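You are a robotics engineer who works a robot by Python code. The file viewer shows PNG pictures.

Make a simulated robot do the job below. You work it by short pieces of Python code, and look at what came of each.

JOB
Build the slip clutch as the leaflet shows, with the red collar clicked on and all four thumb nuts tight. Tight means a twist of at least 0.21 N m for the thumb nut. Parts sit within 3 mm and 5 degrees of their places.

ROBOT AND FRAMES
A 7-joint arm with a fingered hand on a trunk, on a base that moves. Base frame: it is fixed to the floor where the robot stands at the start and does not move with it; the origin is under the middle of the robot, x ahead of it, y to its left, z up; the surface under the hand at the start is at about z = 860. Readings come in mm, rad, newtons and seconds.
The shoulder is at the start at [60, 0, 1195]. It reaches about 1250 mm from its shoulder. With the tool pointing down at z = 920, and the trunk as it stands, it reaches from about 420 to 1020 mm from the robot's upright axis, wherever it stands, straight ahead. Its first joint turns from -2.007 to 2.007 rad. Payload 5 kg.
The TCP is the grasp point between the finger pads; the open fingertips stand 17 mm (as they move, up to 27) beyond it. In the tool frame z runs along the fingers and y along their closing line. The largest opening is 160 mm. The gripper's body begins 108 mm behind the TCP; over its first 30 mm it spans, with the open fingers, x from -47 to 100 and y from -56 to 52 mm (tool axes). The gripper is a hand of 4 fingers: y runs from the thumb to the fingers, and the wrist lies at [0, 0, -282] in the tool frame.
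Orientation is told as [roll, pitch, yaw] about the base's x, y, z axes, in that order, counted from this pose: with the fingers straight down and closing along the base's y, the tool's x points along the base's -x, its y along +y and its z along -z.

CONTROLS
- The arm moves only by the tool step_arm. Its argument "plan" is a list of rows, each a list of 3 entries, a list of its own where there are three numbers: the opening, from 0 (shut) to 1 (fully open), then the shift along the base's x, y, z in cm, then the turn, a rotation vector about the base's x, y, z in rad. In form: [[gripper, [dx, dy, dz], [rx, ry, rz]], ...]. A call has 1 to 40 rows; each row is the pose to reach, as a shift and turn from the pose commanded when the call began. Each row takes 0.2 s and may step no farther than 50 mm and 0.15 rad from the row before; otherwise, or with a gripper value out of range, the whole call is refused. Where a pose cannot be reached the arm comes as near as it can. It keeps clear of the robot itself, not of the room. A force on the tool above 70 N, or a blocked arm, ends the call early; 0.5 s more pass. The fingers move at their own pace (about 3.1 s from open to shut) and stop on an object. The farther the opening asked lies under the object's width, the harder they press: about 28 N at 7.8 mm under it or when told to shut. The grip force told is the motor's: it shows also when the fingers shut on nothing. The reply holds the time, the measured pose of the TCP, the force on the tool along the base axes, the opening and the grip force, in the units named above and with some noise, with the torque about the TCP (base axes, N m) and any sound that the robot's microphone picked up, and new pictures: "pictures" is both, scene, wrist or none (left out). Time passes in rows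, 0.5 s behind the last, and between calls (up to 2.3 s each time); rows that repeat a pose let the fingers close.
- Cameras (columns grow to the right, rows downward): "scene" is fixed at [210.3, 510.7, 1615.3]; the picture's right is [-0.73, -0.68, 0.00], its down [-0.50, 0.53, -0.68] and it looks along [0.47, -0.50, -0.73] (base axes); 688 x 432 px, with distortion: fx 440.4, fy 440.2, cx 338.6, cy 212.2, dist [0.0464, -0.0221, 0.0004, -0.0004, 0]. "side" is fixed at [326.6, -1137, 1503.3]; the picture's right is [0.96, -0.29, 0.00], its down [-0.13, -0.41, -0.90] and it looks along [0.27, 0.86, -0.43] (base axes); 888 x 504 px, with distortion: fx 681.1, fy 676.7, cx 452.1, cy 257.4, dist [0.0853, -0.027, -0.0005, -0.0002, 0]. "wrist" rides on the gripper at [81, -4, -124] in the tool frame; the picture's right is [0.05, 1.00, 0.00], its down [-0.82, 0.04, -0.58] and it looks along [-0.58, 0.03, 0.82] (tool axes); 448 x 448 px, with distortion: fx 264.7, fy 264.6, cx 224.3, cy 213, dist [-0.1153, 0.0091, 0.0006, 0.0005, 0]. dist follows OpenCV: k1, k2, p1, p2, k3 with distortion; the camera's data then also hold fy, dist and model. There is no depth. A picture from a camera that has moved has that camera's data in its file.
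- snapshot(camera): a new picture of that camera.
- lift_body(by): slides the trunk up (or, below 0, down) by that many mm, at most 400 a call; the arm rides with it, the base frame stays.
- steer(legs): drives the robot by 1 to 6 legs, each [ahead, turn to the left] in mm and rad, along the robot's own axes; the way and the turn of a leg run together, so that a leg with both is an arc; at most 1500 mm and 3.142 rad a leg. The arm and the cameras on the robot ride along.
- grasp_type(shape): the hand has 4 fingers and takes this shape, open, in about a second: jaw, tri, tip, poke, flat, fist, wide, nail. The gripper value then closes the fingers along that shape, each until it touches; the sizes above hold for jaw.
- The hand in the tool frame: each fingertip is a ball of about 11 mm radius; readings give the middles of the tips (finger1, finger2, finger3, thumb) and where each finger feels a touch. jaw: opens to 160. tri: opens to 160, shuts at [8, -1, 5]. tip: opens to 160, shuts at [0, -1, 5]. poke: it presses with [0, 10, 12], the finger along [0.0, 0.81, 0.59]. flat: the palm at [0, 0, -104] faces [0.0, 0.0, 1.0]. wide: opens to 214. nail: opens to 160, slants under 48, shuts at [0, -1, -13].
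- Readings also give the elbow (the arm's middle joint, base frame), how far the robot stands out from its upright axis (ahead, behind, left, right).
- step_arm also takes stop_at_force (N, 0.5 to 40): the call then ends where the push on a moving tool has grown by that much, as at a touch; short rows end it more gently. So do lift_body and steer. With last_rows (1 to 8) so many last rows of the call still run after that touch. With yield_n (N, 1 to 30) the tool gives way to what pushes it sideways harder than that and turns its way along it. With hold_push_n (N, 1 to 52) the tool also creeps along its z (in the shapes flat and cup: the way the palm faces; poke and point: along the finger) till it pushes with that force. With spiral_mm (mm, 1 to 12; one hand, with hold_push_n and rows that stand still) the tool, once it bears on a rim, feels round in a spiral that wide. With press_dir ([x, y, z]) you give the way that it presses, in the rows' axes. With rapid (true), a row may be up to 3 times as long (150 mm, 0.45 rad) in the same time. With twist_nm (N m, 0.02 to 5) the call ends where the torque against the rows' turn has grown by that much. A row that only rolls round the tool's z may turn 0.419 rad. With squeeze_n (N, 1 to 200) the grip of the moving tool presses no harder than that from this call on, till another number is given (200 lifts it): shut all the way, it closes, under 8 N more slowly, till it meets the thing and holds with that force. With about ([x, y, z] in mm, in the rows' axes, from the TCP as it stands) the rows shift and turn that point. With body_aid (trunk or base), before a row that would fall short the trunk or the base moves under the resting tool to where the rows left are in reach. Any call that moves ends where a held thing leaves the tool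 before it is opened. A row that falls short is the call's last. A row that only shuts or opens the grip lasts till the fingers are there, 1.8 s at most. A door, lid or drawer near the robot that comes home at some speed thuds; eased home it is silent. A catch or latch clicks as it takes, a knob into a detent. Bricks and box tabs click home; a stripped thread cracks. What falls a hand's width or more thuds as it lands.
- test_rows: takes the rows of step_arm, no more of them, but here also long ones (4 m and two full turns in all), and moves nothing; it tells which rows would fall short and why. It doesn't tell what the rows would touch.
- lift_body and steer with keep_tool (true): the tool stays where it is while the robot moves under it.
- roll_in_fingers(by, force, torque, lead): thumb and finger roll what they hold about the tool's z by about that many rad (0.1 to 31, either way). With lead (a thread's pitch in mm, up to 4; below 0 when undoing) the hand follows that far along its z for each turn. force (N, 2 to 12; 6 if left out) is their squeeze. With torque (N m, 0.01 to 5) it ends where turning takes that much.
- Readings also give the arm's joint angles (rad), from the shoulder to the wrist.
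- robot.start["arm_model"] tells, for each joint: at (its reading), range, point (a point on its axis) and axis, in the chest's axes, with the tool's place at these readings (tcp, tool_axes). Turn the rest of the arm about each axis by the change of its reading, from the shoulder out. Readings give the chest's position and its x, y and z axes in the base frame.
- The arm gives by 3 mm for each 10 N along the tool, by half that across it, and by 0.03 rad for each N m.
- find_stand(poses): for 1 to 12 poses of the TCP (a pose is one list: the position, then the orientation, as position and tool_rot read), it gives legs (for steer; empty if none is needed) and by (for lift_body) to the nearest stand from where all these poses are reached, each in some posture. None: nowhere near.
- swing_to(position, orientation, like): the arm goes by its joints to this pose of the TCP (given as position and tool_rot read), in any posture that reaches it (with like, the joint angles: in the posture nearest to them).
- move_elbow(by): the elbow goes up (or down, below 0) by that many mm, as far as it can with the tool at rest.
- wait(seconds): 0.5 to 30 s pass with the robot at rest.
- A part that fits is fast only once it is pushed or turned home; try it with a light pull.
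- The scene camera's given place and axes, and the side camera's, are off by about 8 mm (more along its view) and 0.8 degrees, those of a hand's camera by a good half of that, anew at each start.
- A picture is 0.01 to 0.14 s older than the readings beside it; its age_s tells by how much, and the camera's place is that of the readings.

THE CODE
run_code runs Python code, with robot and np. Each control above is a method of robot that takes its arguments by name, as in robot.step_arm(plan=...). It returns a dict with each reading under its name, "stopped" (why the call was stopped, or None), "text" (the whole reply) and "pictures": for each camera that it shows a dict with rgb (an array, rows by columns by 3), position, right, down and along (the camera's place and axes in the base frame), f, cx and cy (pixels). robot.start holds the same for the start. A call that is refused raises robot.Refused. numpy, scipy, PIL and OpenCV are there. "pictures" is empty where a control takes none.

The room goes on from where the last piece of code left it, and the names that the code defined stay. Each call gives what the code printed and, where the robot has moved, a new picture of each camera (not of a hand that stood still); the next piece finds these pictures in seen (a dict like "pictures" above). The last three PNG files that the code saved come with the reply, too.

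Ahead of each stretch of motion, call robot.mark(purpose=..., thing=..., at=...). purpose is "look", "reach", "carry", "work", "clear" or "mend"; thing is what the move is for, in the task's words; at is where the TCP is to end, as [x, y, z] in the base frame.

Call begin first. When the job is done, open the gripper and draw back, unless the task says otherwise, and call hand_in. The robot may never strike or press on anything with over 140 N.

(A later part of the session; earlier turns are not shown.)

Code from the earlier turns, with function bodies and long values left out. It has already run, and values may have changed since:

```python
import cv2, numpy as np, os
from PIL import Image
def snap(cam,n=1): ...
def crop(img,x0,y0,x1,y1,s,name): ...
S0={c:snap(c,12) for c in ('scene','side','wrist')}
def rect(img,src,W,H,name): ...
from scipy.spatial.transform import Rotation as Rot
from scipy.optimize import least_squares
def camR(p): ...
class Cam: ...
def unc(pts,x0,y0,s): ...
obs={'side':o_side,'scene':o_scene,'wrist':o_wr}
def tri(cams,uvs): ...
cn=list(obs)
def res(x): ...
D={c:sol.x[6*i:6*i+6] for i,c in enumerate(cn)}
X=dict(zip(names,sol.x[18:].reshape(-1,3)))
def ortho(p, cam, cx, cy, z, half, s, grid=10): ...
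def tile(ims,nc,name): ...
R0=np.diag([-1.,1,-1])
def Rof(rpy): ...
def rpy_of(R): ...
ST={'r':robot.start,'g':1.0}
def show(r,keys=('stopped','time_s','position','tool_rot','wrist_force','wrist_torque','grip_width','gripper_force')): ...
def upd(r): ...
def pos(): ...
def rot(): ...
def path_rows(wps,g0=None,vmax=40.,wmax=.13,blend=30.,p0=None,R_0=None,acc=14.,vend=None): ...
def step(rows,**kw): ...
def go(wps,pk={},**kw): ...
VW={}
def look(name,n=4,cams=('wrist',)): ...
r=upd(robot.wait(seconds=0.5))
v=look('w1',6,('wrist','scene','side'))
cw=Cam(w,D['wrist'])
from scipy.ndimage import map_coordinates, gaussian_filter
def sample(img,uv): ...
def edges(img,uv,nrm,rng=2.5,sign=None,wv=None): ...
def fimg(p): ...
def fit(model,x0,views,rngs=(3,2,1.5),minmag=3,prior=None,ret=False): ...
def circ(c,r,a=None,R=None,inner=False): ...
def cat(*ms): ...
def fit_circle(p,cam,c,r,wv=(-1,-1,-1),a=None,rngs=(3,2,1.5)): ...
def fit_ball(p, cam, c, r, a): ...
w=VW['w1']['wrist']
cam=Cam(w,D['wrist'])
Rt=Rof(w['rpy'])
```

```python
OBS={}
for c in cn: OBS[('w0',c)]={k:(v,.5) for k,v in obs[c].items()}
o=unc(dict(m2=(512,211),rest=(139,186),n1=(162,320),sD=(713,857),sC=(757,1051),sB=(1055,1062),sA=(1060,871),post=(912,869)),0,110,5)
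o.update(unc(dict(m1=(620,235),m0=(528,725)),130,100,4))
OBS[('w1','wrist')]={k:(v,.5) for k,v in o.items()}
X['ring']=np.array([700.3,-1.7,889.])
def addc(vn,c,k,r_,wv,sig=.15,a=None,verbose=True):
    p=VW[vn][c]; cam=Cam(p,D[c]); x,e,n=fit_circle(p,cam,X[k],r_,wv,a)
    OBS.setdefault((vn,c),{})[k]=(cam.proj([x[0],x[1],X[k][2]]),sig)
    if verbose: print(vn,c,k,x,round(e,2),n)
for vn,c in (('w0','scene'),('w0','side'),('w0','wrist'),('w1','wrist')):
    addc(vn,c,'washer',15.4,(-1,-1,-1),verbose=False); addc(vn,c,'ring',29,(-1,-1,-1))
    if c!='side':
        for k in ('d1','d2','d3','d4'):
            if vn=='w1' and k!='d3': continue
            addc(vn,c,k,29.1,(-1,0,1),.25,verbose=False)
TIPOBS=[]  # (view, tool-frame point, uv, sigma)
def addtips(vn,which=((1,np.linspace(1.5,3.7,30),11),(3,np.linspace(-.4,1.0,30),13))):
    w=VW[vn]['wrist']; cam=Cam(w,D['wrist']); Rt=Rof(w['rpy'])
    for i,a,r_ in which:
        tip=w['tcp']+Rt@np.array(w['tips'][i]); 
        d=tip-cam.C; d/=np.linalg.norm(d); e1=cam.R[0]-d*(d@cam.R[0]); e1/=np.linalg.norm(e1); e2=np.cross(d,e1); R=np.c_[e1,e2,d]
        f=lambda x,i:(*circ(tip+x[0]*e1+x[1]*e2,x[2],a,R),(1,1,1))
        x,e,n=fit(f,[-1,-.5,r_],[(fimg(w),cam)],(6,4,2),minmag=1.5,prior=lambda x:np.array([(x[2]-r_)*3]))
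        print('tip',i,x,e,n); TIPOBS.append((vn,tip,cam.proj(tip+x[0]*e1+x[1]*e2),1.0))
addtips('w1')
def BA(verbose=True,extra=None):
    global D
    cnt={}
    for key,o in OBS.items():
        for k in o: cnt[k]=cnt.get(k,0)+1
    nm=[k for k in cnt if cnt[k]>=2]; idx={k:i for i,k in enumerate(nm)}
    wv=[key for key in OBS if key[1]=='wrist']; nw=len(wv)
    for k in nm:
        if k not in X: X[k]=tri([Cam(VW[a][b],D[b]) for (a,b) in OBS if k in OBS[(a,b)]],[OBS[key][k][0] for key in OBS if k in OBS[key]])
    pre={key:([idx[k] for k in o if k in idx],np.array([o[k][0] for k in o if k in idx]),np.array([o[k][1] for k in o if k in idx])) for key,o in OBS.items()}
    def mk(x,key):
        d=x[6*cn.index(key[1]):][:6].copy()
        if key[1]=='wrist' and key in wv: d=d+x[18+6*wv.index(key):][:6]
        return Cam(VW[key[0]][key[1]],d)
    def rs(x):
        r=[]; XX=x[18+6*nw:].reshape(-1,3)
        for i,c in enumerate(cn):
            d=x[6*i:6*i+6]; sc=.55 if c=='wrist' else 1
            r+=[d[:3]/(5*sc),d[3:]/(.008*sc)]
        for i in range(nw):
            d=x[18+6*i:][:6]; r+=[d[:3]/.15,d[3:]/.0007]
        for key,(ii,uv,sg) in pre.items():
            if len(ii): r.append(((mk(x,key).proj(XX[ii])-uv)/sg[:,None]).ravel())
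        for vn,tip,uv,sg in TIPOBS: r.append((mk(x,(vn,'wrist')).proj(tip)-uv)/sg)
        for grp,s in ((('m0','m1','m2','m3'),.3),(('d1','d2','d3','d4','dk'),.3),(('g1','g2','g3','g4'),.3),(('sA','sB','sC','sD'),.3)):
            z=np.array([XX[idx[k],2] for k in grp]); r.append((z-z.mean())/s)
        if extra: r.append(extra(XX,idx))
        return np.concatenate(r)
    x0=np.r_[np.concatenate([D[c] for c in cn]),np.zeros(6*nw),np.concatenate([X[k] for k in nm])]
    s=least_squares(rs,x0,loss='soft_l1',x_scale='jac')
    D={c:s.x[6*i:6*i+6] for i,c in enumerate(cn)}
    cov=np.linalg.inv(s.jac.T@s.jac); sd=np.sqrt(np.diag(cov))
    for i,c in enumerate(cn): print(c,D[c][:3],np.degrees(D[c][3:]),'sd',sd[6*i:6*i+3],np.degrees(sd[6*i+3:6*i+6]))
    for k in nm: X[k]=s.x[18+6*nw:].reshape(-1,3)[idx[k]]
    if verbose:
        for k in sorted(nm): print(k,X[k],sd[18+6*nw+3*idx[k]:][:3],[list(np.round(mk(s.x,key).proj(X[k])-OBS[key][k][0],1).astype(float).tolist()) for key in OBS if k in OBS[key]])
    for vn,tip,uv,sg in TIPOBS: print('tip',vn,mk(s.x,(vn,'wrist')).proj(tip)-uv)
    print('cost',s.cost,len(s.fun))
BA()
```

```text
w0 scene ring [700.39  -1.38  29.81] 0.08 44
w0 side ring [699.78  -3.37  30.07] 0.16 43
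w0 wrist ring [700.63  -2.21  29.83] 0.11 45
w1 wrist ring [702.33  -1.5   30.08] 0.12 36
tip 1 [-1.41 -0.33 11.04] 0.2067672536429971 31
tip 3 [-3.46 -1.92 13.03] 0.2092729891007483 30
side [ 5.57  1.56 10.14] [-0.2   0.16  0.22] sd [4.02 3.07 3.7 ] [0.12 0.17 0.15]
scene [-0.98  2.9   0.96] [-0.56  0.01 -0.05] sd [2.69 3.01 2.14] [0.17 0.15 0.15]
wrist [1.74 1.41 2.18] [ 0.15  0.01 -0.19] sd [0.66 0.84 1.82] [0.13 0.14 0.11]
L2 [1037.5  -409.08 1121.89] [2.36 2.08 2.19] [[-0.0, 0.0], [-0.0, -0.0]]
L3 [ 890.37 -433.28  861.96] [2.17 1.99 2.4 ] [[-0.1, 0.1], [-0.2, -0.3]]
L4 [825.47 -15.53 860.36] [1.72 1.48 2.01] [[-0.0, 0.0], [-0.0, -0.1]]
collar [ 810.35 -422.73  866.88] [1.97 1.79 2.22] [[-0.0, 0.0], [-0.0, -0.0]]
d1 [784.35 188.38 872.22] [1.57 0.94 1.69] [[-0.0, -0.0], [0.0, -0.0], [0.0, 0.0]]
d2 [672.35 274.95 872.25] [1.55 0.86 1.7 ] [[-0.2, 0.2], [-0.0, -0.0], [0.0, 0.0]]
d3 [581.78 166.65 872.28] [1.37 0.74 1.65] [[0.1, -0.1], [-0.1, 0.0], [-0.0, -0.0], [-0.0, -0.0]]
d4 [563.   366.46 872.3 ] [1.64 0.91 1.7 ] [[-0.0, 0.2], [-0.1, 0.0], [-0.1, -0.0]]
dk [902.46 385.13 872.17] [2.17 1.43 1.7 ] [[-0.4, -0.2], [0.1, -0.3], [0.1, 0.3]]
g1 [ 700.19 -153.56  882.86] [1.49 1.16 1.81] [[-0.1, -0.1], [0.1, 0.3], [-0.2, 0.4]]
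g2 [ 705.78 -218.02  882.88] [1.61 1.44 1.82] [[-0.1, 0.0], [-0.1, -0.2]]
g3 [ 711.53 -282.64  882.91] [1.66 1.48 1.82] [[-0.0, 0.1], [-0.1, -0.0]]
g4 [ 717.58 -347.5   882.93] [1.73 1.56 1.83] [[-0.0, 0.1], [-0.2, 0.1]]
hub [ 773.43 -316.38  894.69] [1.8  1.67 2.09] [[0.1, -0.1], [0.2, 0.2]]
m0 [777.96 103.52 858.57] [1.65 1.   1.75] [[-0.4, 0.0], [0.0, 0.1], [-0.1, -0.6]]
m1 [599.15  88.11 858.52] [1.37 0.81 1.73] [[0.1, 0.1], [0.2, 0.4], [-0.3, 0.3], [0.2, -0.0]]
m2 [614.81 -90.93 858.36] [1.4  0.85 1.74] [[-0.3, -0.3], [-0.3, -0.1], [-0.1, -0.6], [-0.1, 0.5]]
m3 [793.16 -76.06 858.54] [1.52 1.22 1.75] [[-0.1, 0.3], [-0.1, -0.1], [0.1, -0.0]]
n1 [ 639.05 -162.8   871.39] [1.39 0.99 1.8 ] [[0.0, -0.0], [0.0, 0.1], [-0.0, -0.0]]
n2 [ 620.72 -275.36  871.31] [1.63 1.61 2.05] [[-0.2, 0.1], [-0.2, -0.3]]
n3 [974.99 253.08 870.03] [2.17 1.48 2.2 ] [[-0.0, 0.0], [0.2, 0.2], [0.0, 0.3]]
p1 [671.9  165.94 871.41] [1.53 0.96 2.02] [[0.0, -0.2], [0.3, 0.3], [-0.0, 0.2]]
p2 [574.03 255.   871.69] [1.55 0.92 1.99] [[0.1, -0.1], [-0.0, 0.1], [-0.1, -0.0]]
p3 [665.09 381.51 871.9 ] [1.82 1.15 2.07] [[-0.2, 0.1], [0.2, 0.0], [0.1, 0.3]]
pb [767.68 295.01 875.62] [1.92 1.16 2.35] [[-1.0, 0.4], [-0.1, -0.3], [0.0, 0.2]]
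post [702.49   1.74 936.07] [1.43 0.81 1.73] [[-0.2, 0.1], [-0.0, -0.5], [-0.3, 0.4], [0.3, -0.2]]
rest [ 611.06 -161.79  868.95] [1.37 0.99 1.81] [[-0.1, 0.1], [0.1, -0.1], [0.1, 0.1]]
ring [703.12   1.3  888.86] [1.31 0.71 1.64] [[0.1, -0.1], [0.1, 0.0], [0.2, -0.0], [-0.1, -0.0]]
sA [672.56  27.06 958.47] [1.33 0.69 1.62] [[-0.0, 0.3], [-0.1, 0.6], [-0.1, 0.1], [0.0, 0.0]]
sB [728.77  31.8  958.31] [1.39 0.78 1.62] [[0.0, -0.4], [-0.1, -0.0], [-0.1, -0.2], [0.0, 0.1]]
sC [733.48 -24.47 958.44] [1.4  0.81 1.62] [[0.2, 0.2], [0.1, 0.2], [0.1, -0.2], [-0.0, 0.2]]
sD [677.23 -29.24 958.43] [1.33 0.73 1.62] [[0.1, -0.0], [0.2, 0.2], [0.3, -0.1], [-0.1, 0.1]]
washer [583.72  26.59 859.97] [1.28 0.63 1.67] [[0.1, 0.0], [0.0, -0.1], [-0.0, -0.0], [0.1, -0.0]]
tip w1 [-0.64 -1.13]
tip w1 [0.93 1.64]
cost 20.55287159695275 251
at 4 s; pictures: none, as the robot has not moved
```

```python
def tcp_for(pt,R,off): return np.array(pt,float)-R@np.array(off,float)
Rw=Rof([0,0,.66])
tg=tcp_for([583.7,26.6,893],Rw,[0,-1.4,0])
r=go([(tg,Rw,42/160)]); 
r=upd(robot.wait(seconds=0.5)); show(r); print(tg, r['fingertips'])
v=look('w2',5,('wrist','scene','side'))
crop(v['wrist']['rgb'],0,0,448,448,2.5,'a.png')
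cw=Cam(v['wrist'],D['wrist'])
for k in ('washer','post','sA','sB','sC','sD','m1','m2','m0','d3','d1','n1','rest','n3'): print(k,cw.proj(X[k]))
print(fit_circle(v['wrist'],cw,X['washer'],15.4))
```

```text
{'stopped': None, 'time_s': 6.5, 'position': [581.6, 28.3, 894.5], 'tool_rot': [0.0, -0.002, 0.658], 'wrist_force': [-0.1, -0.2, -0.5], 'wrist_torque': [0.02, 0.0, 0.01], 'grip_width': 41.9, 'gripper_force': 0.0}
[582.84  27.71 893.  ] [[29.8, 123.9, -13.1], [0.0, 32.8, -12.2], [-30.2, 123.6, -13.1], [0.3, -34.1, -13.9]]
washer [217.61 174.55]
post [ 68.43 335.97]
sA [112.81 370.46]
sB [ 86.   395.15]
sC [  3.32 366.79]
sD [  9.77 332.94]
m1 [265.22 232.47]
m2 [38.26 99.96]
m0 [161.25 331.05]
d3 [345.3  276.16]
d1 [215.14 366.53]
n1 [-76.57  75.22]
rest [-63.24  34.5 ]
n3 [175.02 409.93]
(array([581.16,  28.16,  15.4 ]), np.float64(0.2188753643802272), 48)
at 7 s; pictures: scene, wrist, side, a.png
```

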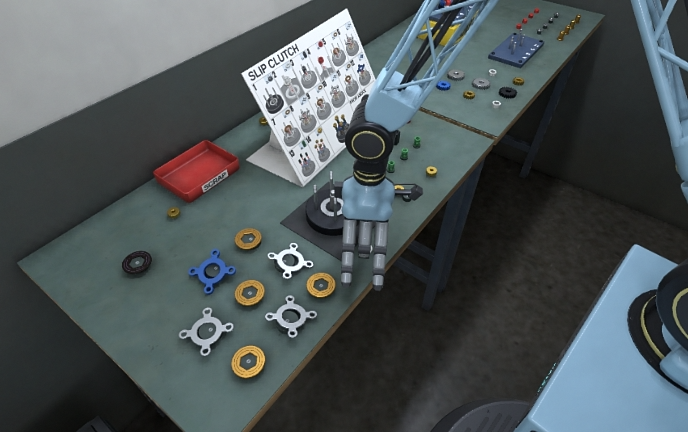

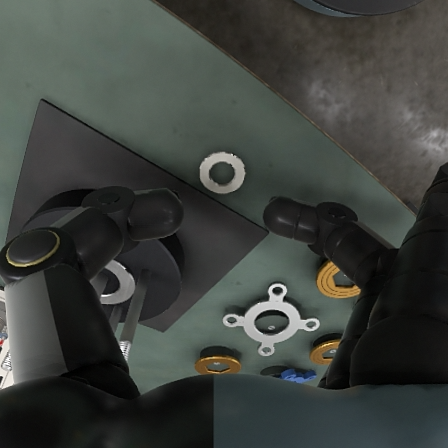

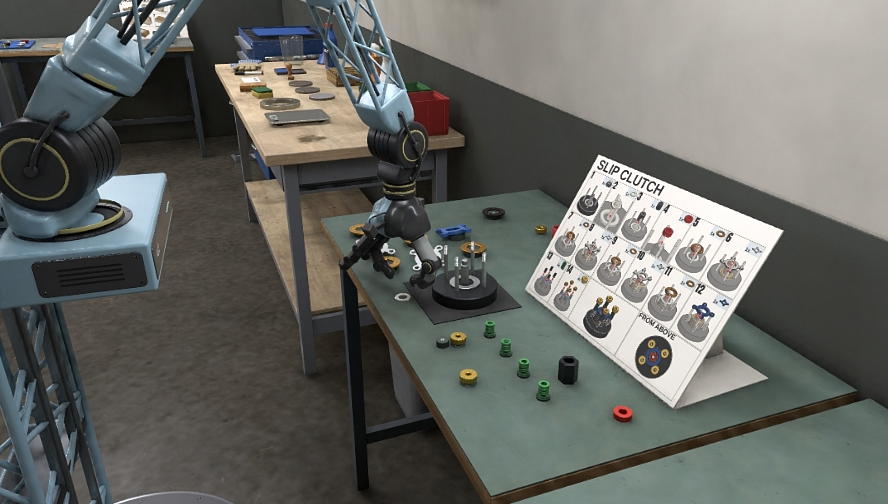

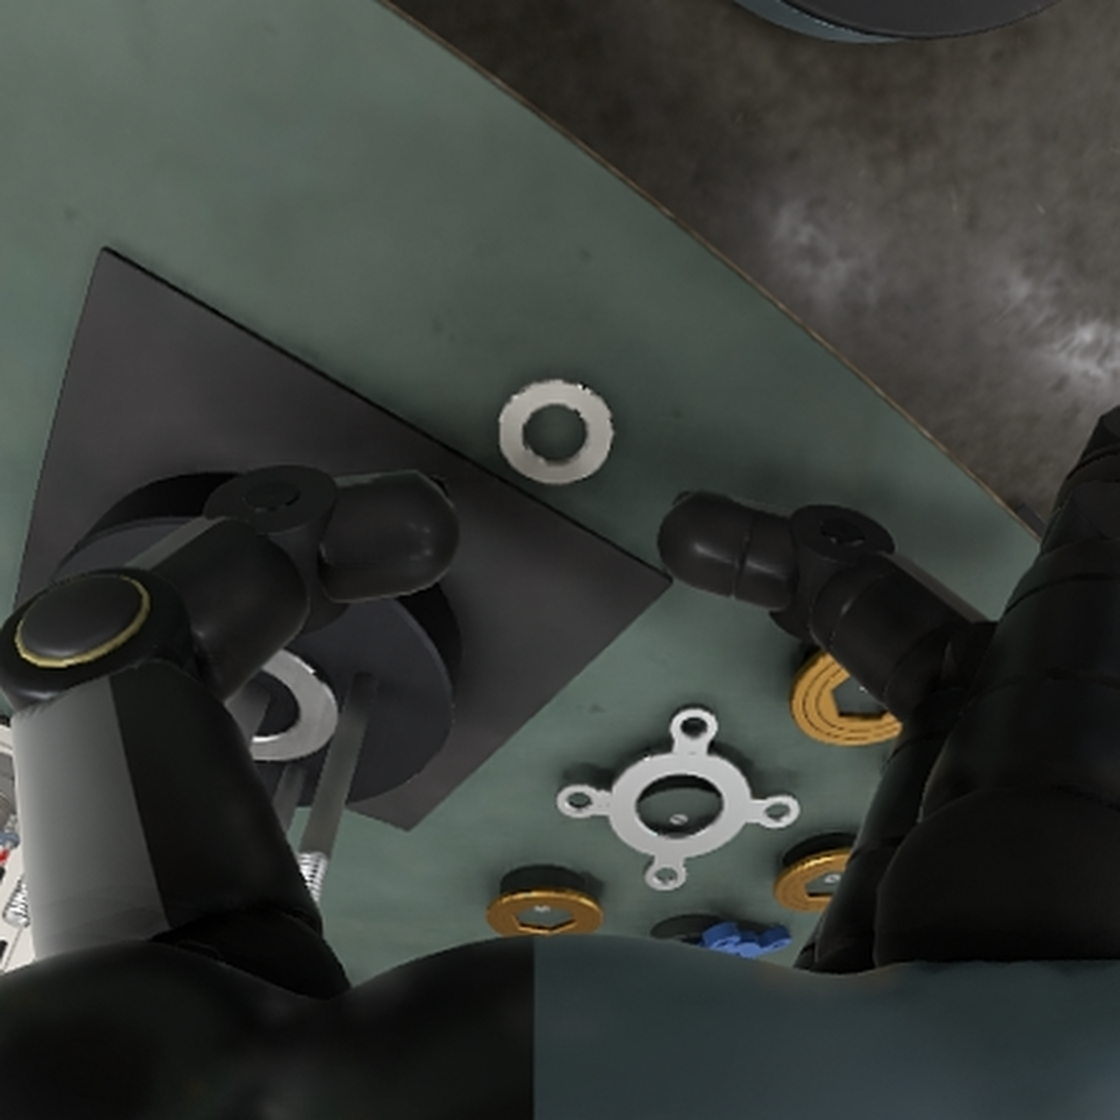

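```python
def corner_fit(p,cam,k,nbrs,L=40):
    # mat corner by two edge lines
    c=X[k]; 
    def f(x,i):
        ms=[]
        for j,nb in enumerate(nbrs):
            d=X[nb]-c; d[2]=0; d/=np.linalg.norm(d); a=x[2+j]; d=np.array([d[0]*np.cos(a)-d[1]*np.sin(a),d[0]*np.sin(a)+d[1]*np.cos(a),0])
            o=c-X[nbrs[1-j]]; o[2]=0; o/=np.linalg.norm(o)
            t=np.linspace(3,L,25)[:,None]; ms.append((np.array([x[0],x[1],c[2]])+t*d,np.tile(d,(25,1)),np.tile(o,(25,1))))
        return (*cat(*ms),(-1,2,-1))
    x,e,n=fit(f,[c[0],c[1],0,0],[(fimg(p),cam)],(6,3,2),minmag=1.5); return cam.proj([x[0],x[1],c[2]]),x,e,n
NB=dict(m0=('m1','m3'),m1=('m0','m2'),m2=('m1','m3'),m3=('m2','m0'))
def addcorner(vn,c,k,sig=.3):
    p=VW[vn][c]; uv,x,e,n=corner_fit(p,Cam(p,D[c]),k,NB[k]); print(vn,c,k,uv,x,round(e,2),n); OBS.setdefault((vn,c),{})[k]=(uv,sig)
for vn,c,ks in (('w0','scene',('m0','m1','m2')),('w0','wrist',('m0','m1','m2')),('w0','side',('m1','m2','m3')),('w1','wrist',('m0','m1','m2')),('w2','wrist',('m0','m1','m2'))):
    for k in ks: addcorner(vn,c,k)
def addc(vn,c,k,r_,wv,sig=.15,a=None,verbose=True,rngs=(5,3,1.5)):
    p=VW[vn][c]; cam=Cam(p,D[c]); x,e,n=fit_circle(p,cam,X[k],r_,wv,a,rngs)
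    OBS.setdefault((vn,c),{})[k]=(cam.proj([x[0],x[1],X[k][2]]),sig)
    if verbose: print(vn,c,k,x,round(e,2),n)
addc('w2','wrist','washer',15.4,(-1,-1,-1),.2)
addtips('w2')
BA()
```

```text
w0 scene m0 [279.09 222.59] [778.33 103.65  -0.01   0.  ] 0.11 50
w0 scene m1 [340.75 260.66] [599.09  87.64   0.02   0.01] 0.08 50
w0 scene m2 [387.26 212.53] [615.13 -91.87   0.02   0.  ] 0.14 50
w0 wrist m0 [167.89 148.05] [778.31 103.72   0.01  -0.01] 0.1 50
w0 wrist m1 [150.7   31.56] [598.54  88.07  -0.01   0.02] 0.15 50
w0 wrist m2 [38.22 47.51] [614.36 -92.16  -0.01   0.01] 0.12 50
w0 side m1 [402.15 282.02] [598.    90.44  -0.01   0.  ] 0.14 50
w0 side m2 [433.16 324.28] [613.97 -91.39  -0.01  -0.  ] 0.09 50
w0 side m3 [522.13 306.77] [794.52 -76.85  -0.01   0.02] 0.11 50
w1 wrist m0 [261.5  280.84] [779.17 103.89   0.01  -0.  ] 0.12 50
w1 wrist m1 [284.94 157.38] [598.18  88.03  -0.01   0.02] 0.21 50
w1 wrist m2 [101.51 152.28] [614.86 -91.21   0.01  -0.01] 0.16 48
w2 wrist m0 [162.05 331.65] [778.45 104.9  -29.25   0.01] 0.07 21
w2 wrist m1 [269.97 231.43] [595.98  90.23   0.01   0.01] 0.24 46
w2 wrist m2 [40.   96.99] [612.37 -90.65   0.01   0.01] 0.15 50
w2 wrist washer [581.16  28.16  15.4 ] 0.22 48
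tip 1 [ 0.48 -1.03 10.98] 0.36898543674603945 31
tip 3 [ 3.23 -0.47 11.13] 0.09831757205229424 31
side [ 3.93 -0.76  7.93] [-0.25  0.21  0.28] sd [3.61 2.81 3.29] [0.11 0.15 0.14]
scene [ 2.06  0.89 -2.66] [-0.62 -0.06 -0.03] sd [2.59 2.77 1.75] [0.16 0.15 0.14]
wrist [-0.21  2.01 -4.02] [ 0.04 -0.   -0.17] sd [0.48 0.5  1.1 ] [0.1  0.13 0.1 ]
L2 [1032.81 -410.63 1127.3 ] [1.97 1.93 1.85] [[0.0, -0.1], [0.1, 0.2]]
L3 [ 886.07 -435.08  868.19] [1.78 1.84 2.  ] [[-0.1, 0.1], [-0.2, -0.3]]
L4 [821.39 -17.68 866.12] [1.21 1.38 1.56] [[-0.1, 0.0], [-0.1, -0.1]]
collar [ 806.32 -424.67  873.01] [1.57 1.64 1.81] [[-0.0, 0.0], [-0.0, -0.0]]
d1 [780.36 186.13 877.77] [0.88 0.77 1.11] [[-0.0, -0.0], [-0.0, -0.0], [0.0, -0.0]]
d2 [668.5  272.63 877.78] [0.88 0.69 1.11] [[-0.2, 0.1], [-0.0, -0.0], [-0.0, -0.0]]
d3 [578.14 164.32 877.78] [0.68 0.59 1.05] [[0.1, -0.2], [-0.1, -0.0], [-0.1, 0.1], [0.0, -0.1]]
d4 [559.22 364.09 877.84] [1.01 0.77 1.1 ] [[-0.0, 0.1], [-0.1, 0.1], [-0.1, -0.0]]
dk [898.02 382.6  877.72] [1.56 1.25 1.12] [[-0.3, -0.1], [0.1, -0.2], [0.1, 0.2]]
g1 [ 696.5  -155.65  888.56] [0.97 1.08 1.32] [[-0.2, -0.2], [0.0, 0.3], [-0.3, 0.4]]
g2 [ 702.08 -220.21  888.59] [1.16 1.36 1.33] [[-0.1, 0.0], [-0.1, -0.2]]
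g3 [ 707.84 -284.76  888.63] [1.22 1.39 1.33] [[-0.1, 0.1], [-0.1, -0.0]]
g4 [ 713.91 -349.54  888.66] [1.33 1.48 1.34] [[-0.1, 0.2], [-0.2, 0.1]]
hub [ 769.54 -318.44  900.54] [1.37 1.55 1.66] [[0.1, -0.1], [0.1, 0.2]]
m0 [774.71 101.25 864.38] [0.85 0.75 1.11] [[-0.1, -0.2], [-0.3, 0.2], [-0.1, 0.1], [0.9, -0.2]]
m1 [594.47  85.94 864.45] [0.59 0.59 1.06] [[0.2, 0.3], [0.2, 0.3], [-0.1, -0.3], [0.4, 0.2], [-0.2, -0.0]]
m2 [610.89 -93.85 864.36] [0.61 0.56 1.11] [[0.2, -0.2], [0.1, 0.0], [0.1, 0.1], [-0.7, -0.2], [0.1, 0.1]]
m3 [790.15 -78.79 864.29] [0.99 1.06 1.12] [[-0.2, -0.0], [-0.2, -0.4], [-0.2, 0.4]]
n1 [ 635.51 -164.85  876.84] [0.85 0.88 1.32] [[-0.0, 0.0], [-0.1, 0.1], [-0.0, 0.0]]
n2 [ 617.26 -277.62  877.03] [1.24 1.6  1.66] [[-0.2, 0.1], [-0.3, -0.3]]
n3 [970.26 250.74 875.92] [1.63 1.31 1.76] [[-0.1, 0.0], [0.2, 0.2], [-0.0, 0.4]]
p1 [668.12 163.69 876.89] [0.92 0.84 1.56] [[0.0, -0.2], [0.2, 0.3], [-0.0, 0.2]]
p2 [570.3  252.7  877.11] [0.92 0.81 1.5 ] [[0.0, -0.1], [-0.0, 0.1], [-0.1, 0.0]]
p3 [661.16 379.06 877.46] [1.23 1.01 1.57] [[-0.2, 0.1], [0.2, 0.0], [0.1, 0.2]]
pb [763.64 292.63 881.24] [1.39 1.02 1.95] [[-0.9, 0.4], [-0.2, -0.3], [-0.0, 0.1]]
post [698.81  -0.43 941.42] [0.84 0.69 1.23] [[-0.1, 0.1], [-0.0, -0.5], [-0.3, 0.3], [0.3, -0.2]]
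rest [ 607.57 -163.89  874.4 ] [0.83 0.88 1.33] [[-0.2, 0.1], [0.0, -0.1], [0.0, 0.1]]
ring [699.37  -0.88 894.28] [0.61 0.55 1.09] [[0.1, -0.1], [0.0, 0.0], [0.2, -0.1], [-0.1, 0.0]]
sA [668.99  24.83 963.79] [0.73 0.55 1.09] [[0.1, 0.3], [-0.1, 0.5], [-0.1, 0.0], [0.0, 0.0]]
sB [725.06  29.61 963.61] [0.81 0.64 1.11] [[0.1, -0.4], [-0.1, -0.0], [-0.2, -0.3], [0.0, 0.2]]
sC [729.77 -26.58 963.74] [0.84 0.68 1.11] [[0.3, 0.2], [0.1, 0.2], [0.1, -0.3], [-0.0, 0.2]]
sD [673.66 -31.4  963.75] [0.74 0.6  1.1 ] [[0.2, -0.0], [0.2, 0.2], [0.3, -0.1], [-0.2, 0.1]]
washer [580.04  24.37 865.48] [0.55 0.49 1.05] [[0.0, 0.0], [0.0, -0.1], [0.0, -0.0], [0.1, -0.1], [-0.2, 0.1]]
tip w1 [ 0.19 -1.62]
tip w1 [7.21 1.2 ]
tip w2 [0.18 0.99]
tip w2 [ 0.18 -0.01]
cost 34.87806733508345 269
at 7 s; pictures: none, as the robot has not moved
```

```python
def line_rows(p,R=None,g=None,stepmm=2.,n=None):
    p0=pos(); d=np.array(p,float)-p0; rv=np.zeros(3) if R is None else Rot.from_matrix(R@rot().T).as_rotvec()
    n=n or max(1,int(np.ceil(np.linalg.norm(d)/stepmm))); g=ST['g'] if g is None else g
    return [[g,d*(i+1)/n/10,rv*(i+1)/n] for i in range(n)]
tg=tcp_for([580.5,25.2,870],Rw,[0,-.8,0])
rows=line_rows(tg,Rw,n=5)
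last=rows[-1]
rows+=[[last[0],last[1]+np.array([0,0,-.15*i]),last[2]] for i in range(1,11)]
r=step(rows,stop_at_force=2.5); show(r,None)
v=look('w3',5,('wrist','scene','side'))
crop(v['wrist']['rgb'],130,140,320,270,6,'a.png')
cw=Cam(v['wrist'],D['wrist'])
print(fit_circle(v['wrist'],cw,X['washer'],15.4,rngs=(6,3,1.5)))
crop(v['side']['rgb'],340,240,470,330,8,'b.png')
```

```text
time_s: 9.7
position: [579.4, 25.4, 860.5]
tool_rot: [0.0, -0.001, 0.656]
wrist_force: [-0.4, 0.4, 0.2]
wrist_torque: [0.02, 0.01, -0.02]
grip_width: 41.7
gripper_force: 0.1
shape: nail
fingertips: [[29.8, 123.9, -13.1], [0.0, 32.8, -12.2], [-30.2, 123.6, -13.1], [0.3, -34.1, -13.9]]
touch: [-, -, -, [-2.6, -34.7, -2.2]]
joint angles: [0.222, 0.674, 0.316, 2.178, -0.567, 0.367, -1.662]
elbow: [398.6, -64.2, 1560.0]
joints allow a turn about the tool's z of: [6.283, -1.92]
trunk travel left (down, up): [-550.0, 440.0]
robot x, y, heading: [-0.3, -1.0, 0.004]
stands out: [650.0, 310.0, 350.0, 350.0]
chest position: [0.9, -1.2, 1194.6]
chest axes: [[1.0, 0.0, -0.0001], [0.0, 1.0, -0.0001], [0.0001, 0.0001, 1.0]]
stopped in row 13: the force on the tool changed by as much as was asked; the commanded pose now lies on the row's line, as far along as the tool got
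(array([580.54,  22.24,  15.22]), np.float64(0.22641712901799538), 47)
at 10 s; pictures: scene, wrist, side, a.png, b.png
```

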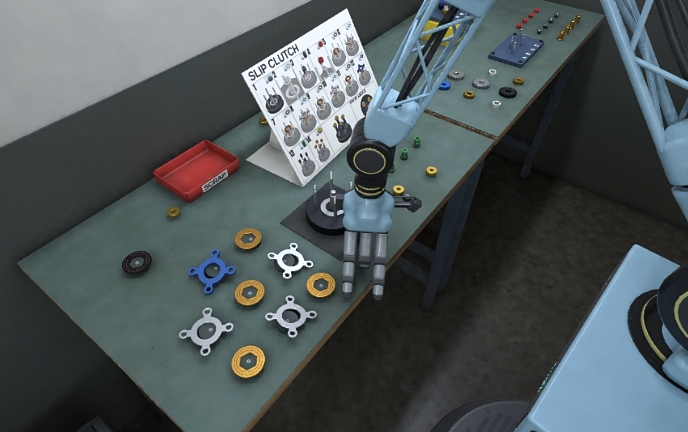

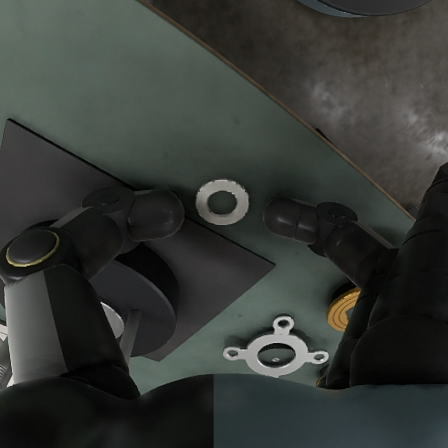

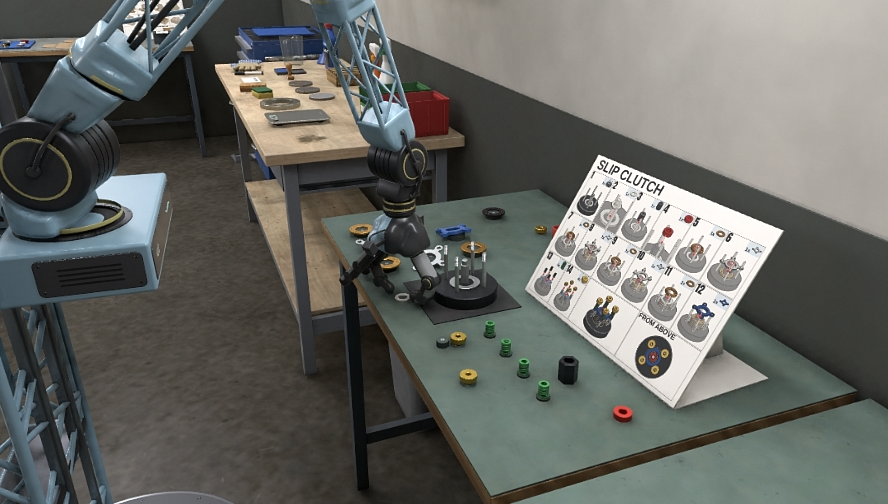

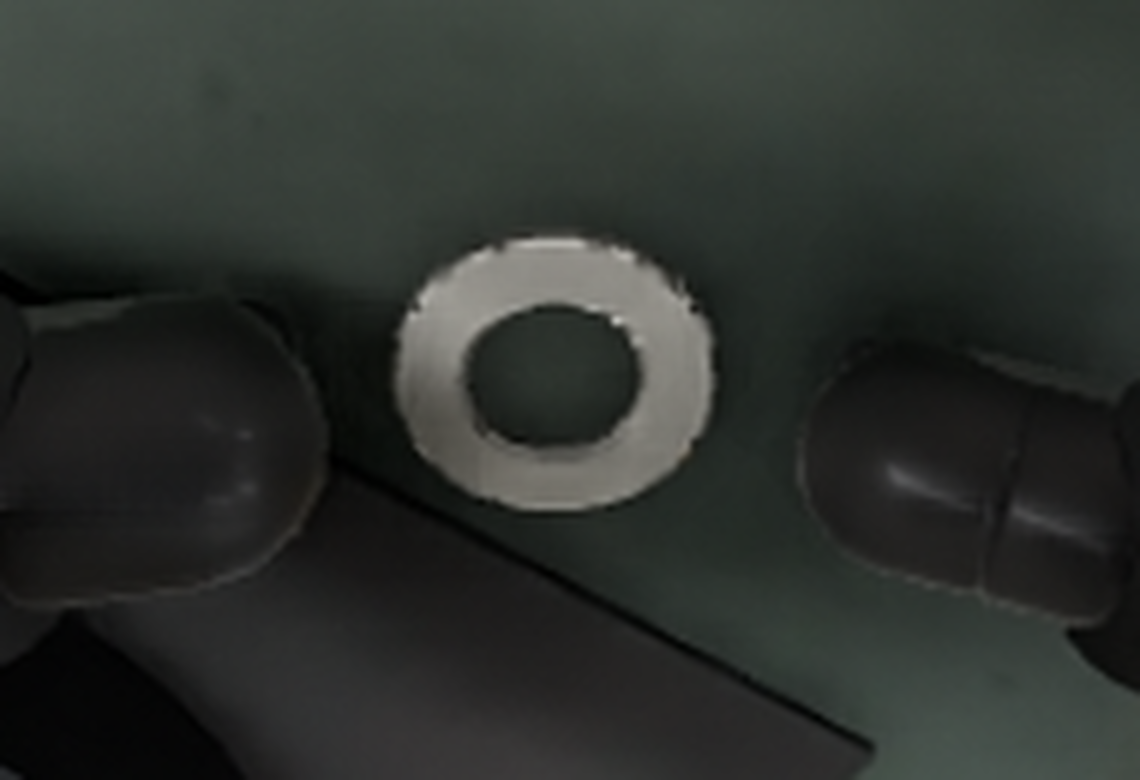

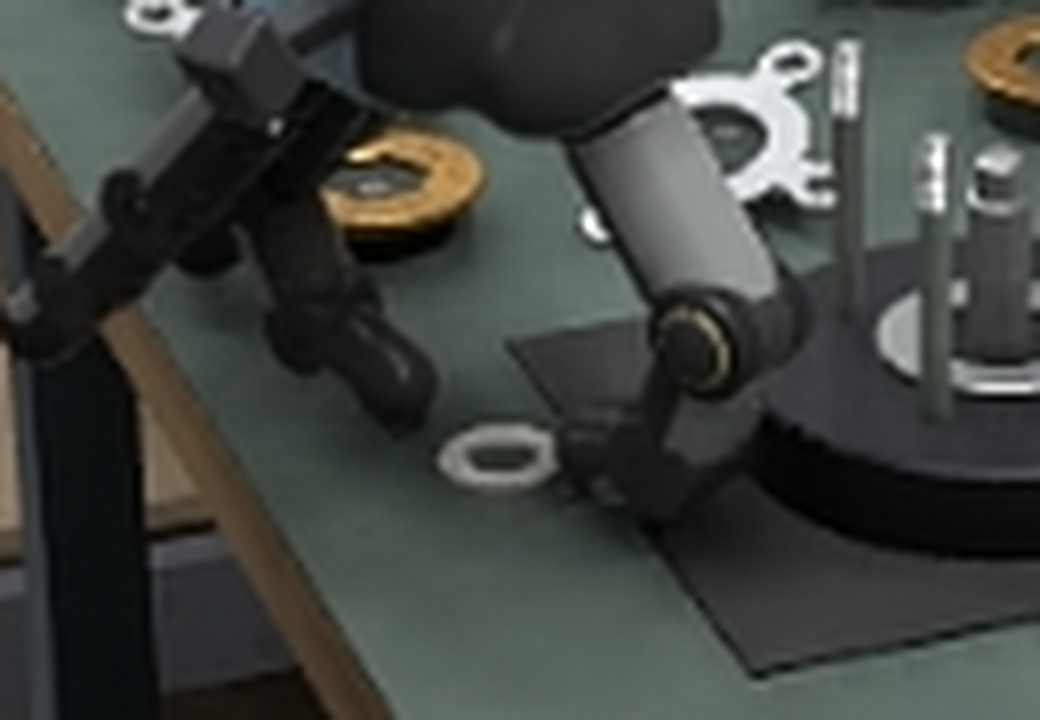

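```python
addc('w3','wrist','washer',15.4,(-1,-1,-1),.25)
for k in ('m1','m2'): addcorner('w3','wrist',k)
OBS[('w2','wrist')].pop('m0')
TIPOBS[:]=[t for i,t in enumerate(TIPOBS) if i in (2,)]
ex=lambda XX,idx: np.array([(XX[idx['m1'],2]-861.0)/.7])
BA(extra=ex)
def intool(P_,v): return Rof(v['rpy']).T@(np.array(P_)-v['tcp'])
w=VW['w3']['wrist']; cw=Cam(w,D['wrist'])
x,e,n=fit_circle(w,cw,X['washer'],15.4); print(x,intool([x[0],x[1],X['washer'][2]],w))
im=cv2.resize(w['rgb'][140:270,130:320],None,fx=6,fy=6,interpolation=cv2.INTER_CUBIC)
for i,r_ in ((1,11),(3,13)):
    tip=w['tcp']+Rof(w['rpy'])@np.array(w['tips'][i]); uv=(cw.proj(tip)-[130,140]+.5)*6
    cv2.circle(im,tuple(int(a) for a in uv),int(r_/np.linalg.norm(tip-cw.C)*264.7*6),(0,255,0),1)
Image.fromarray(im).save('a.png')
```

```text
w3 wrist washer [580.54  22.24  15.22] 0.23 47
w3 wrist m1 [167.36 205.65] [602.56  -0.13  -8.03  -0.02] 0.21 9
w3 wrist m2 [  6.56 115.65] [610.7  -94.97  -0.     0.01] 0.27 33
side [4.61 1.07 5.28] [-0.26  0.16  0.25] sd [3.93 2.74 3.28] [0.11 0.17 0.14]
scene [ 0.62  1.39 -3.1 ] [-0.59 -0.05 -0.08] sd [2.65 2.8  1.92] [0.16 0.15 0.14]
wrist [ 0.37  2.15 -2.2 ] [ 0.12  0.03 -0.21] sd [0.89 0.78 1.09] [0.12 0.14 0.12]
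L2 [1035.68 -411.93 1125.45] [2.06 2.06 1.71] [[0.0, -0.1], [0.0, 0.1]]
L3 [ 888.47 -436.19  865.37] [1.93 1.94 1.86] [[-0.1, 0.1], [-0.2, -0.4]]
L4 [823.8  -17.52 863.56] [1.36 1.51 1.42] [[-0.1, 0.0], [-0.1, -0.1]]
collar [ 808.43 -425.65  870.22] [1.75 1.73 1.64] [[-0.0, 0.0], [-0.0, -0.0]]
d1 [782.72 186.89 875.41] [1.11 1.   1.  ] [[-0.0, -0.0], [-0.0, -0.0], [0.0, -0.0]]
d2 [670.57 273.7  875.43] [1.12 0.96 1.  ] [[-0.2, 0.1], [-0.0, -0.0], [0.0, 0.0]]
d3 [579.82 165.25 875.47] [0.96 0.88 0.94] [[0.0, -0.2], [-0.1, 0.0], [0.0, -0.0], [-0.0, -0.0]]
d4 [561.06 365.45 875.48] [1.25 1.05 1.01] [[-0.0, 0.2], [-0.1, 0.0], [-0.1, -0.0]]
dk [901.01 383.91 875.38] [1.75 1.39 1.02] [[-0.3, -0.1], [0.1, -0.2], [0.1, 0.2]]
g1 [ 698.37 -155.79  885.97] [1.19 1.21 1.11] [[-0.2, -0.2], [0.0, 0.3], [-0.3, 0.4]]
g2 [ 703.94 -220.5   886.  ] [1.36 1.46 1.13] [[-0.1, 0.0], [-0.1, -0.2]]
g3 [ 709.67 -285.26  886.04] [1.43 1.48 1.13] [[-0.1, 0.1], [-0.1, -0.0]]
g4 [ 715.7  -350.25  886.06] [1.53 1.55 1.14] [[-0.1, 0.2], [-0.2, 0.1]]
hub [ 771.57 -319.09  897.93] [1.55 1.64 1.5 ] [[0.1, -0.1], [0.1, 0.2]]
m0 [777.03 102.01 861.51] [1.06 0.95 0.88] [[-0.1, -0.0], [-0.1, 0.1], [0.0, -0.2]]
m1 [596.43  86.49 861.39] [0.92 0.84 0.79] [[0.4, 0.5], [0.1, 0.3], [-0.0, -0.2], [0.0, 0.2], [-1.2, -0.7], [108.9, 58.0]]
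m2 [612.52 -93.89 861.48] [0.92 0.75 0.86] [[0.3, 0.0], [0.2, 0.1], [0.0, 0.1], [-0.5, -0.3], [0.3, 0.1], [-0.1, 0.1]]
m3 [792.46 -78.74 861.44] [1.17 1.19 0.88] [[-0.2, 0.1], [-0.2, -0.4], [-0.1, 0.4]]
n1 [ 637.11 -165.18  874.42] [1.11 1.04 1.14] [[-0.0, 0.0], [0.0, 0.0], [-0.0, 0.0]]
n2 [ 618.79 -277.99  874.38] [1.46 1.67 1.5 ] [[-0.2, 0.1], [-0.3, -0.3]]
n3 [973.44 251.59 873.49] [1.76 1.46 1.65] [[-0.0, 0.0], [0.1, 0.2], [-0.0, 0.3]]
p1 [670.12 164.46 874.48] [1.14 1.05 1.47] [[0.0, -0.2], [0.3, 0.3], [-0.0, 0.2]]
p2 [572.09 253.76 874.73] [1.16 1.06 1.42] [[0.0, -0.1], [-0.0, 0.1], [-0.1, 0.0]]
p3 [663.32 380.45 875.1 ] [1.44 1.22 1.52] [[-0.2, 0.1], [0.2, 0.0], [0.1, 0.3]]
pb [766.05 293.72 878.86] [1.56 1.2  1.89] [[-0.9, 0.4], [-0.2, -0.3], [-0.0, 0.1]]
post [700.76  -0.14 939.26] [1.08 0.92 1.1 ] [[-0.2, 0.1], [-0.0, -0.5], [-0.3, 0.4], [0.3, -0.3]]
rest [ 609.06 -164.19  871.96] [1.11 1.04 1.16] [[-0.2, 0.1], [0.1, -0.1], [0.1, 0.1]]
ring [701.35  -0.58 891.94] [0.89 0.81 0.91] [[0.1, -0.1], [0.0, 0.0], [0.2, -0.0], [-0.1, -0.0]]
sA [670.8   25.27 961.76] [0.96 0.83 0.93] [[0.0, 0.2], [-0.1, 0.5], [-0.1, 0.1], [0.0, -0.0]]
sB [727.06  29.99 961.59] [1.01 0.89 0.94] [[0.0, -0.4], [-0.1, -0.1], [-0.2, -0.2], [0.0, 0.1]]
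sC [731.76 -26.4  961.7 ] [1.03 0.92 0.94] [[0.2, 0.1], [0.1, 0.2], [0.1, -0.2], [-0.0, 0.2]]
sD [675.46 -31.17 961.71] [0.98 0.86 0.93] [[0.1, -0.1], [0.2, 0.1], [0.3, -0.0], [-0.1, 0.0]]
washer [581.7   24.9  863.02] [0.88 0.78 0.87] [[0.0, -0.0], [0.0, -0.1], [0.0, -0.0], [0.1, -0.0], [-0.9, -0.0], [0.1, -0.0]]
tip w2 [1.35 0.79]
cost 596.1401304334336 274
[581.81  23.98  15.37] [-1.05 -2.59 -2.52]
at 10 s; pictures: a.png
```

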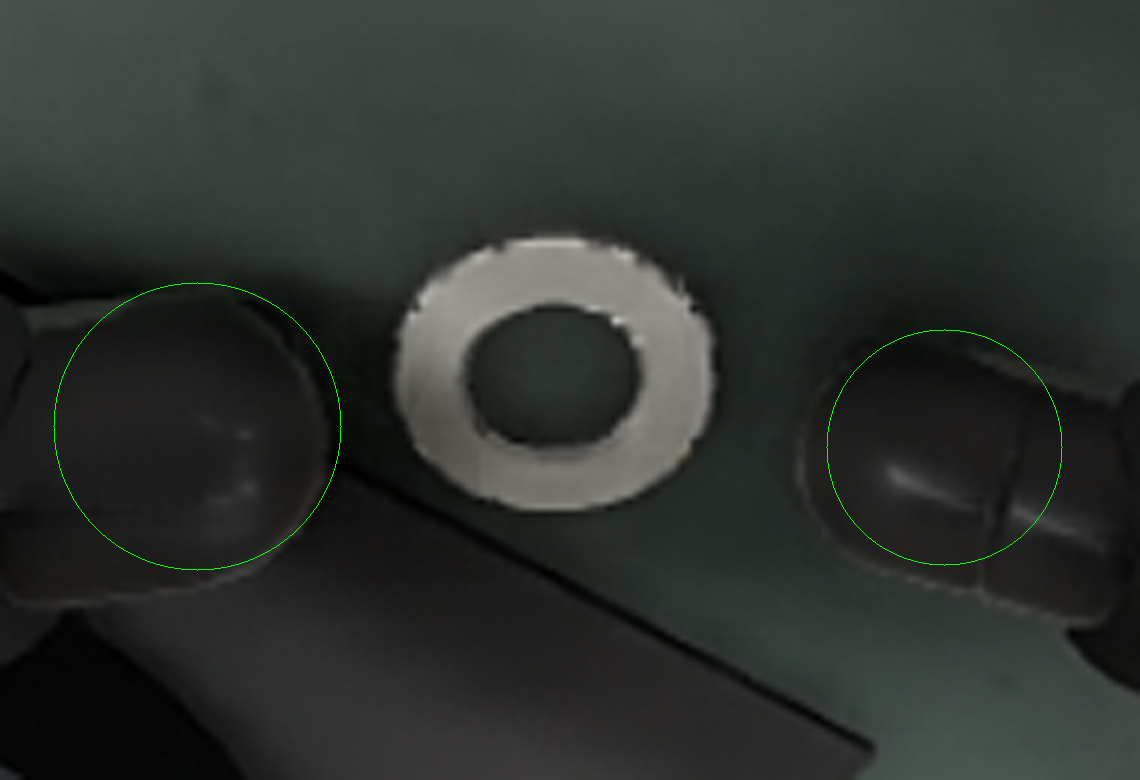

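```python
OBS[('w3','wrist')].pop('m1'); TIPOBS[:]=[]
Z=np.zeros(3)
r=step([[ST['g'],Z,Z]]*2+[[0,Z,Z]]*6,hold_push_n=3,squeeze_n=5); show(r,None)
v=look('w4',3,('wrist',))
crop(v['wrist']['rgb'],130,140,320,270,6,'a.png')
```

```text
time_s: 12.4
position: [579.4, 26.7, 860.9]
tool_rot: [0.021, -0.007, 0.66]
wrist_force: [-1.0, -0.6, 3.4]
mean force: [0.09, -0.35, 2.21]
wrist_torque: [0.43, 0.19, 0.1]
grip_width: 12.2
gripper_force: 5.4
shape: nail
fingertips: [[30.7, 105.3, -0.7], [0.3, 11.8, -14.1], [-29.6, 113.5, -4.9], [0.4, -19.4, -15.1]]
touch: [-, -, [-29.7, 112.8, 4.1], -]
joint angles: [0.253, 0.679, 0.344, 2.173, -0.553, 0.375, -1.688]
elbow: [398.7, -72.9, 1558.1]
joints allow a turn about the tool's z of: [6.283, -1.92]
trunk travel left (down, up): [-550.0, 440.0]
robot x, y, heading: [-0.3, -1.0, 0.004]
stands out: [648.0, 310.0, 350.0, 350.0]
chest position: [0.9, -1.2, 1194.6]
chest axes: [[1.0, 0.0, -0.0001], [0.0, 1.0, -0.0001], [0.0001, 0.0001, 1.0]]
stopped in row 6: the held thing left the tool; the commanded pose is now the measured one
at 12 s; pictures: scene, wrist, side, a.png
```

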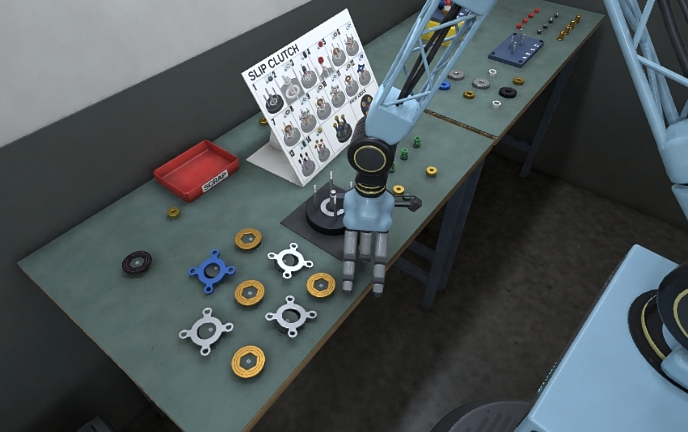

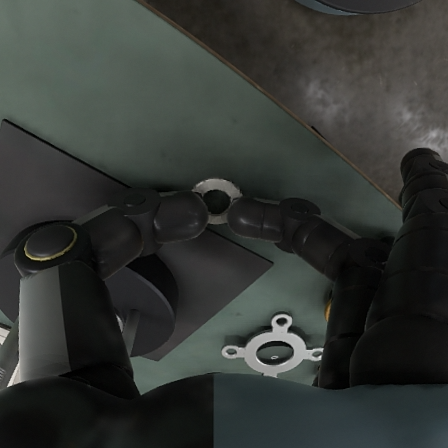

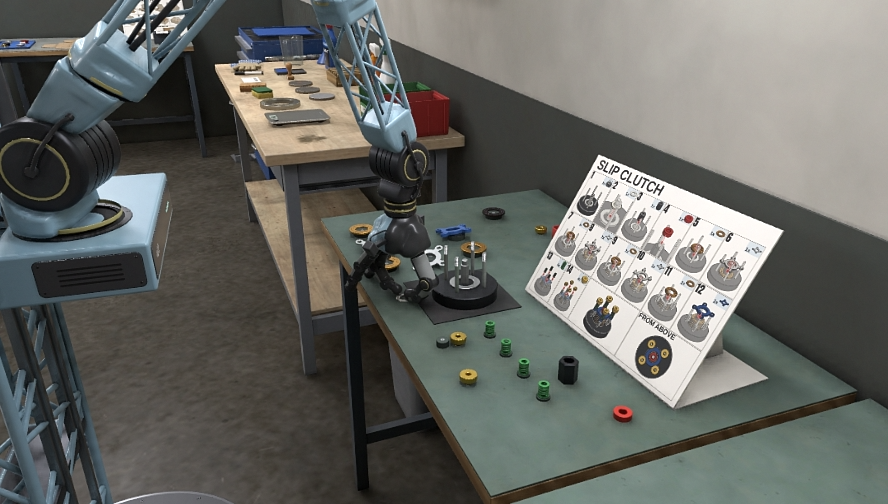

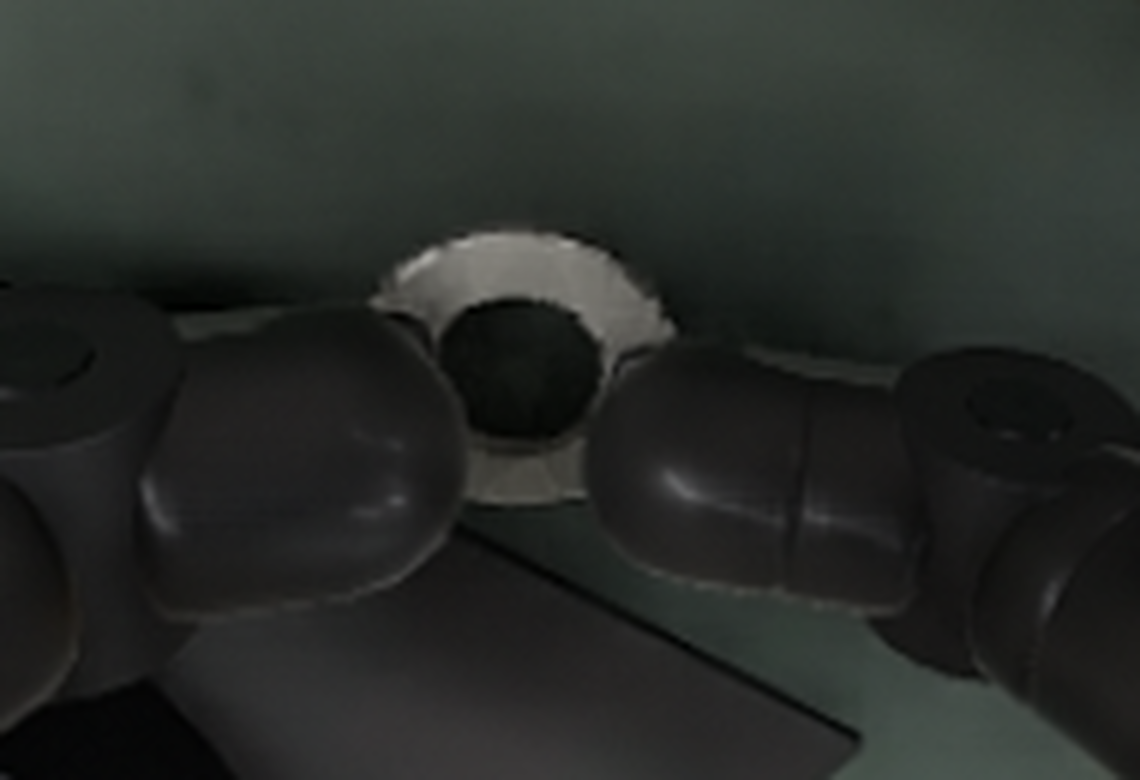

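```python
robot.mark(purpose='mend',thing='washer',at=[581,25,859])
Rw=Rof([0,0,.60])
tg=tcp_for([581.8,24.3,863.5],Rw,[0,-2.2,0])
rows=line_rows(tg,Rw,g=35/160,n=3); rows+= [rows[-1]]*2
r=step(rows); show(r,None)
v=look('w5',4,('wrist',))
crop(v['wrist']['rgb'],130,140,320,270,6,'a.png')
BA(verbose=False,extra=ex)
w=v['wrist'];cw=Cam(w,D['wrist'])
x,e,n=fit_circle(w,cw,X['washer'],15.4,rngs=(6,3,1.5)); print(x,e,X['washer'],intool([x[0],x[1],X['washer'][2]],w))
```

```text
time_s: 13.8
position: [580.4, 25.4, 862.2]
tool_rot: [-0.015, 0.008, 0.598]
wrist_force: [0.2, -0.5, 0.0]
mean force: [0.3, -0.14, -0.05]
wrist_torque: [-0.01, -0.01, 0.01]
grip_width: 34.8
gripper_force: 0.0
shape: nail
fingertips: [[29.9, 120.5, -12.4], [0.5, 27.4, -11.7], [-30.3, 120.8, -11.2], [-0.2, -30.2, -13.8]]
joint angles: [0.188, 0.665, 0.288, 2.176, -0.555, 0.37, -1.606]
elbow: [396.9, -55.4, 1560.8]
joints allow a turn about the tool's z of: [6.109, -1.92]
trunk travel left (down, up): [-550.0, 440.0]
robot x, y, heading: [-0.3, -1.0, 0.004]
stands out: [647.0, 310.0, 350.0, 350.0]
chest position: [0.9, -1.2, 1194.6]
chest axes: [[1.0, 0.0, -0.0001], [0.0, 1.0, -0.0001], [0.0001, 0.0001, 1.0]]
side [3.72 1.5  6.99] [-0.2   0.13  0.32] sd [3.67 2.74 3.32] [0.12 0.16 0.14]
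scene [2.5  2.18 0.29] [-0.65 -0.06 -0.05] sd [2.7  2.87 1.89] [0.16 0.15 0.14]
wrist [-1.44 -0.11 -1.21] [ 0.2   0.09 -0.16] sd [0.93 1.09 0.96] [0.12 0.14 0.11]
cost 32.723390001545795 270
[585.44  19.25  15.1 ] 0.17987078710847998 [581.22  22.64 861.96] [-0.71 -7.92  0.36]
at 14 s; pictures: scene, wrist, side, a.png
```

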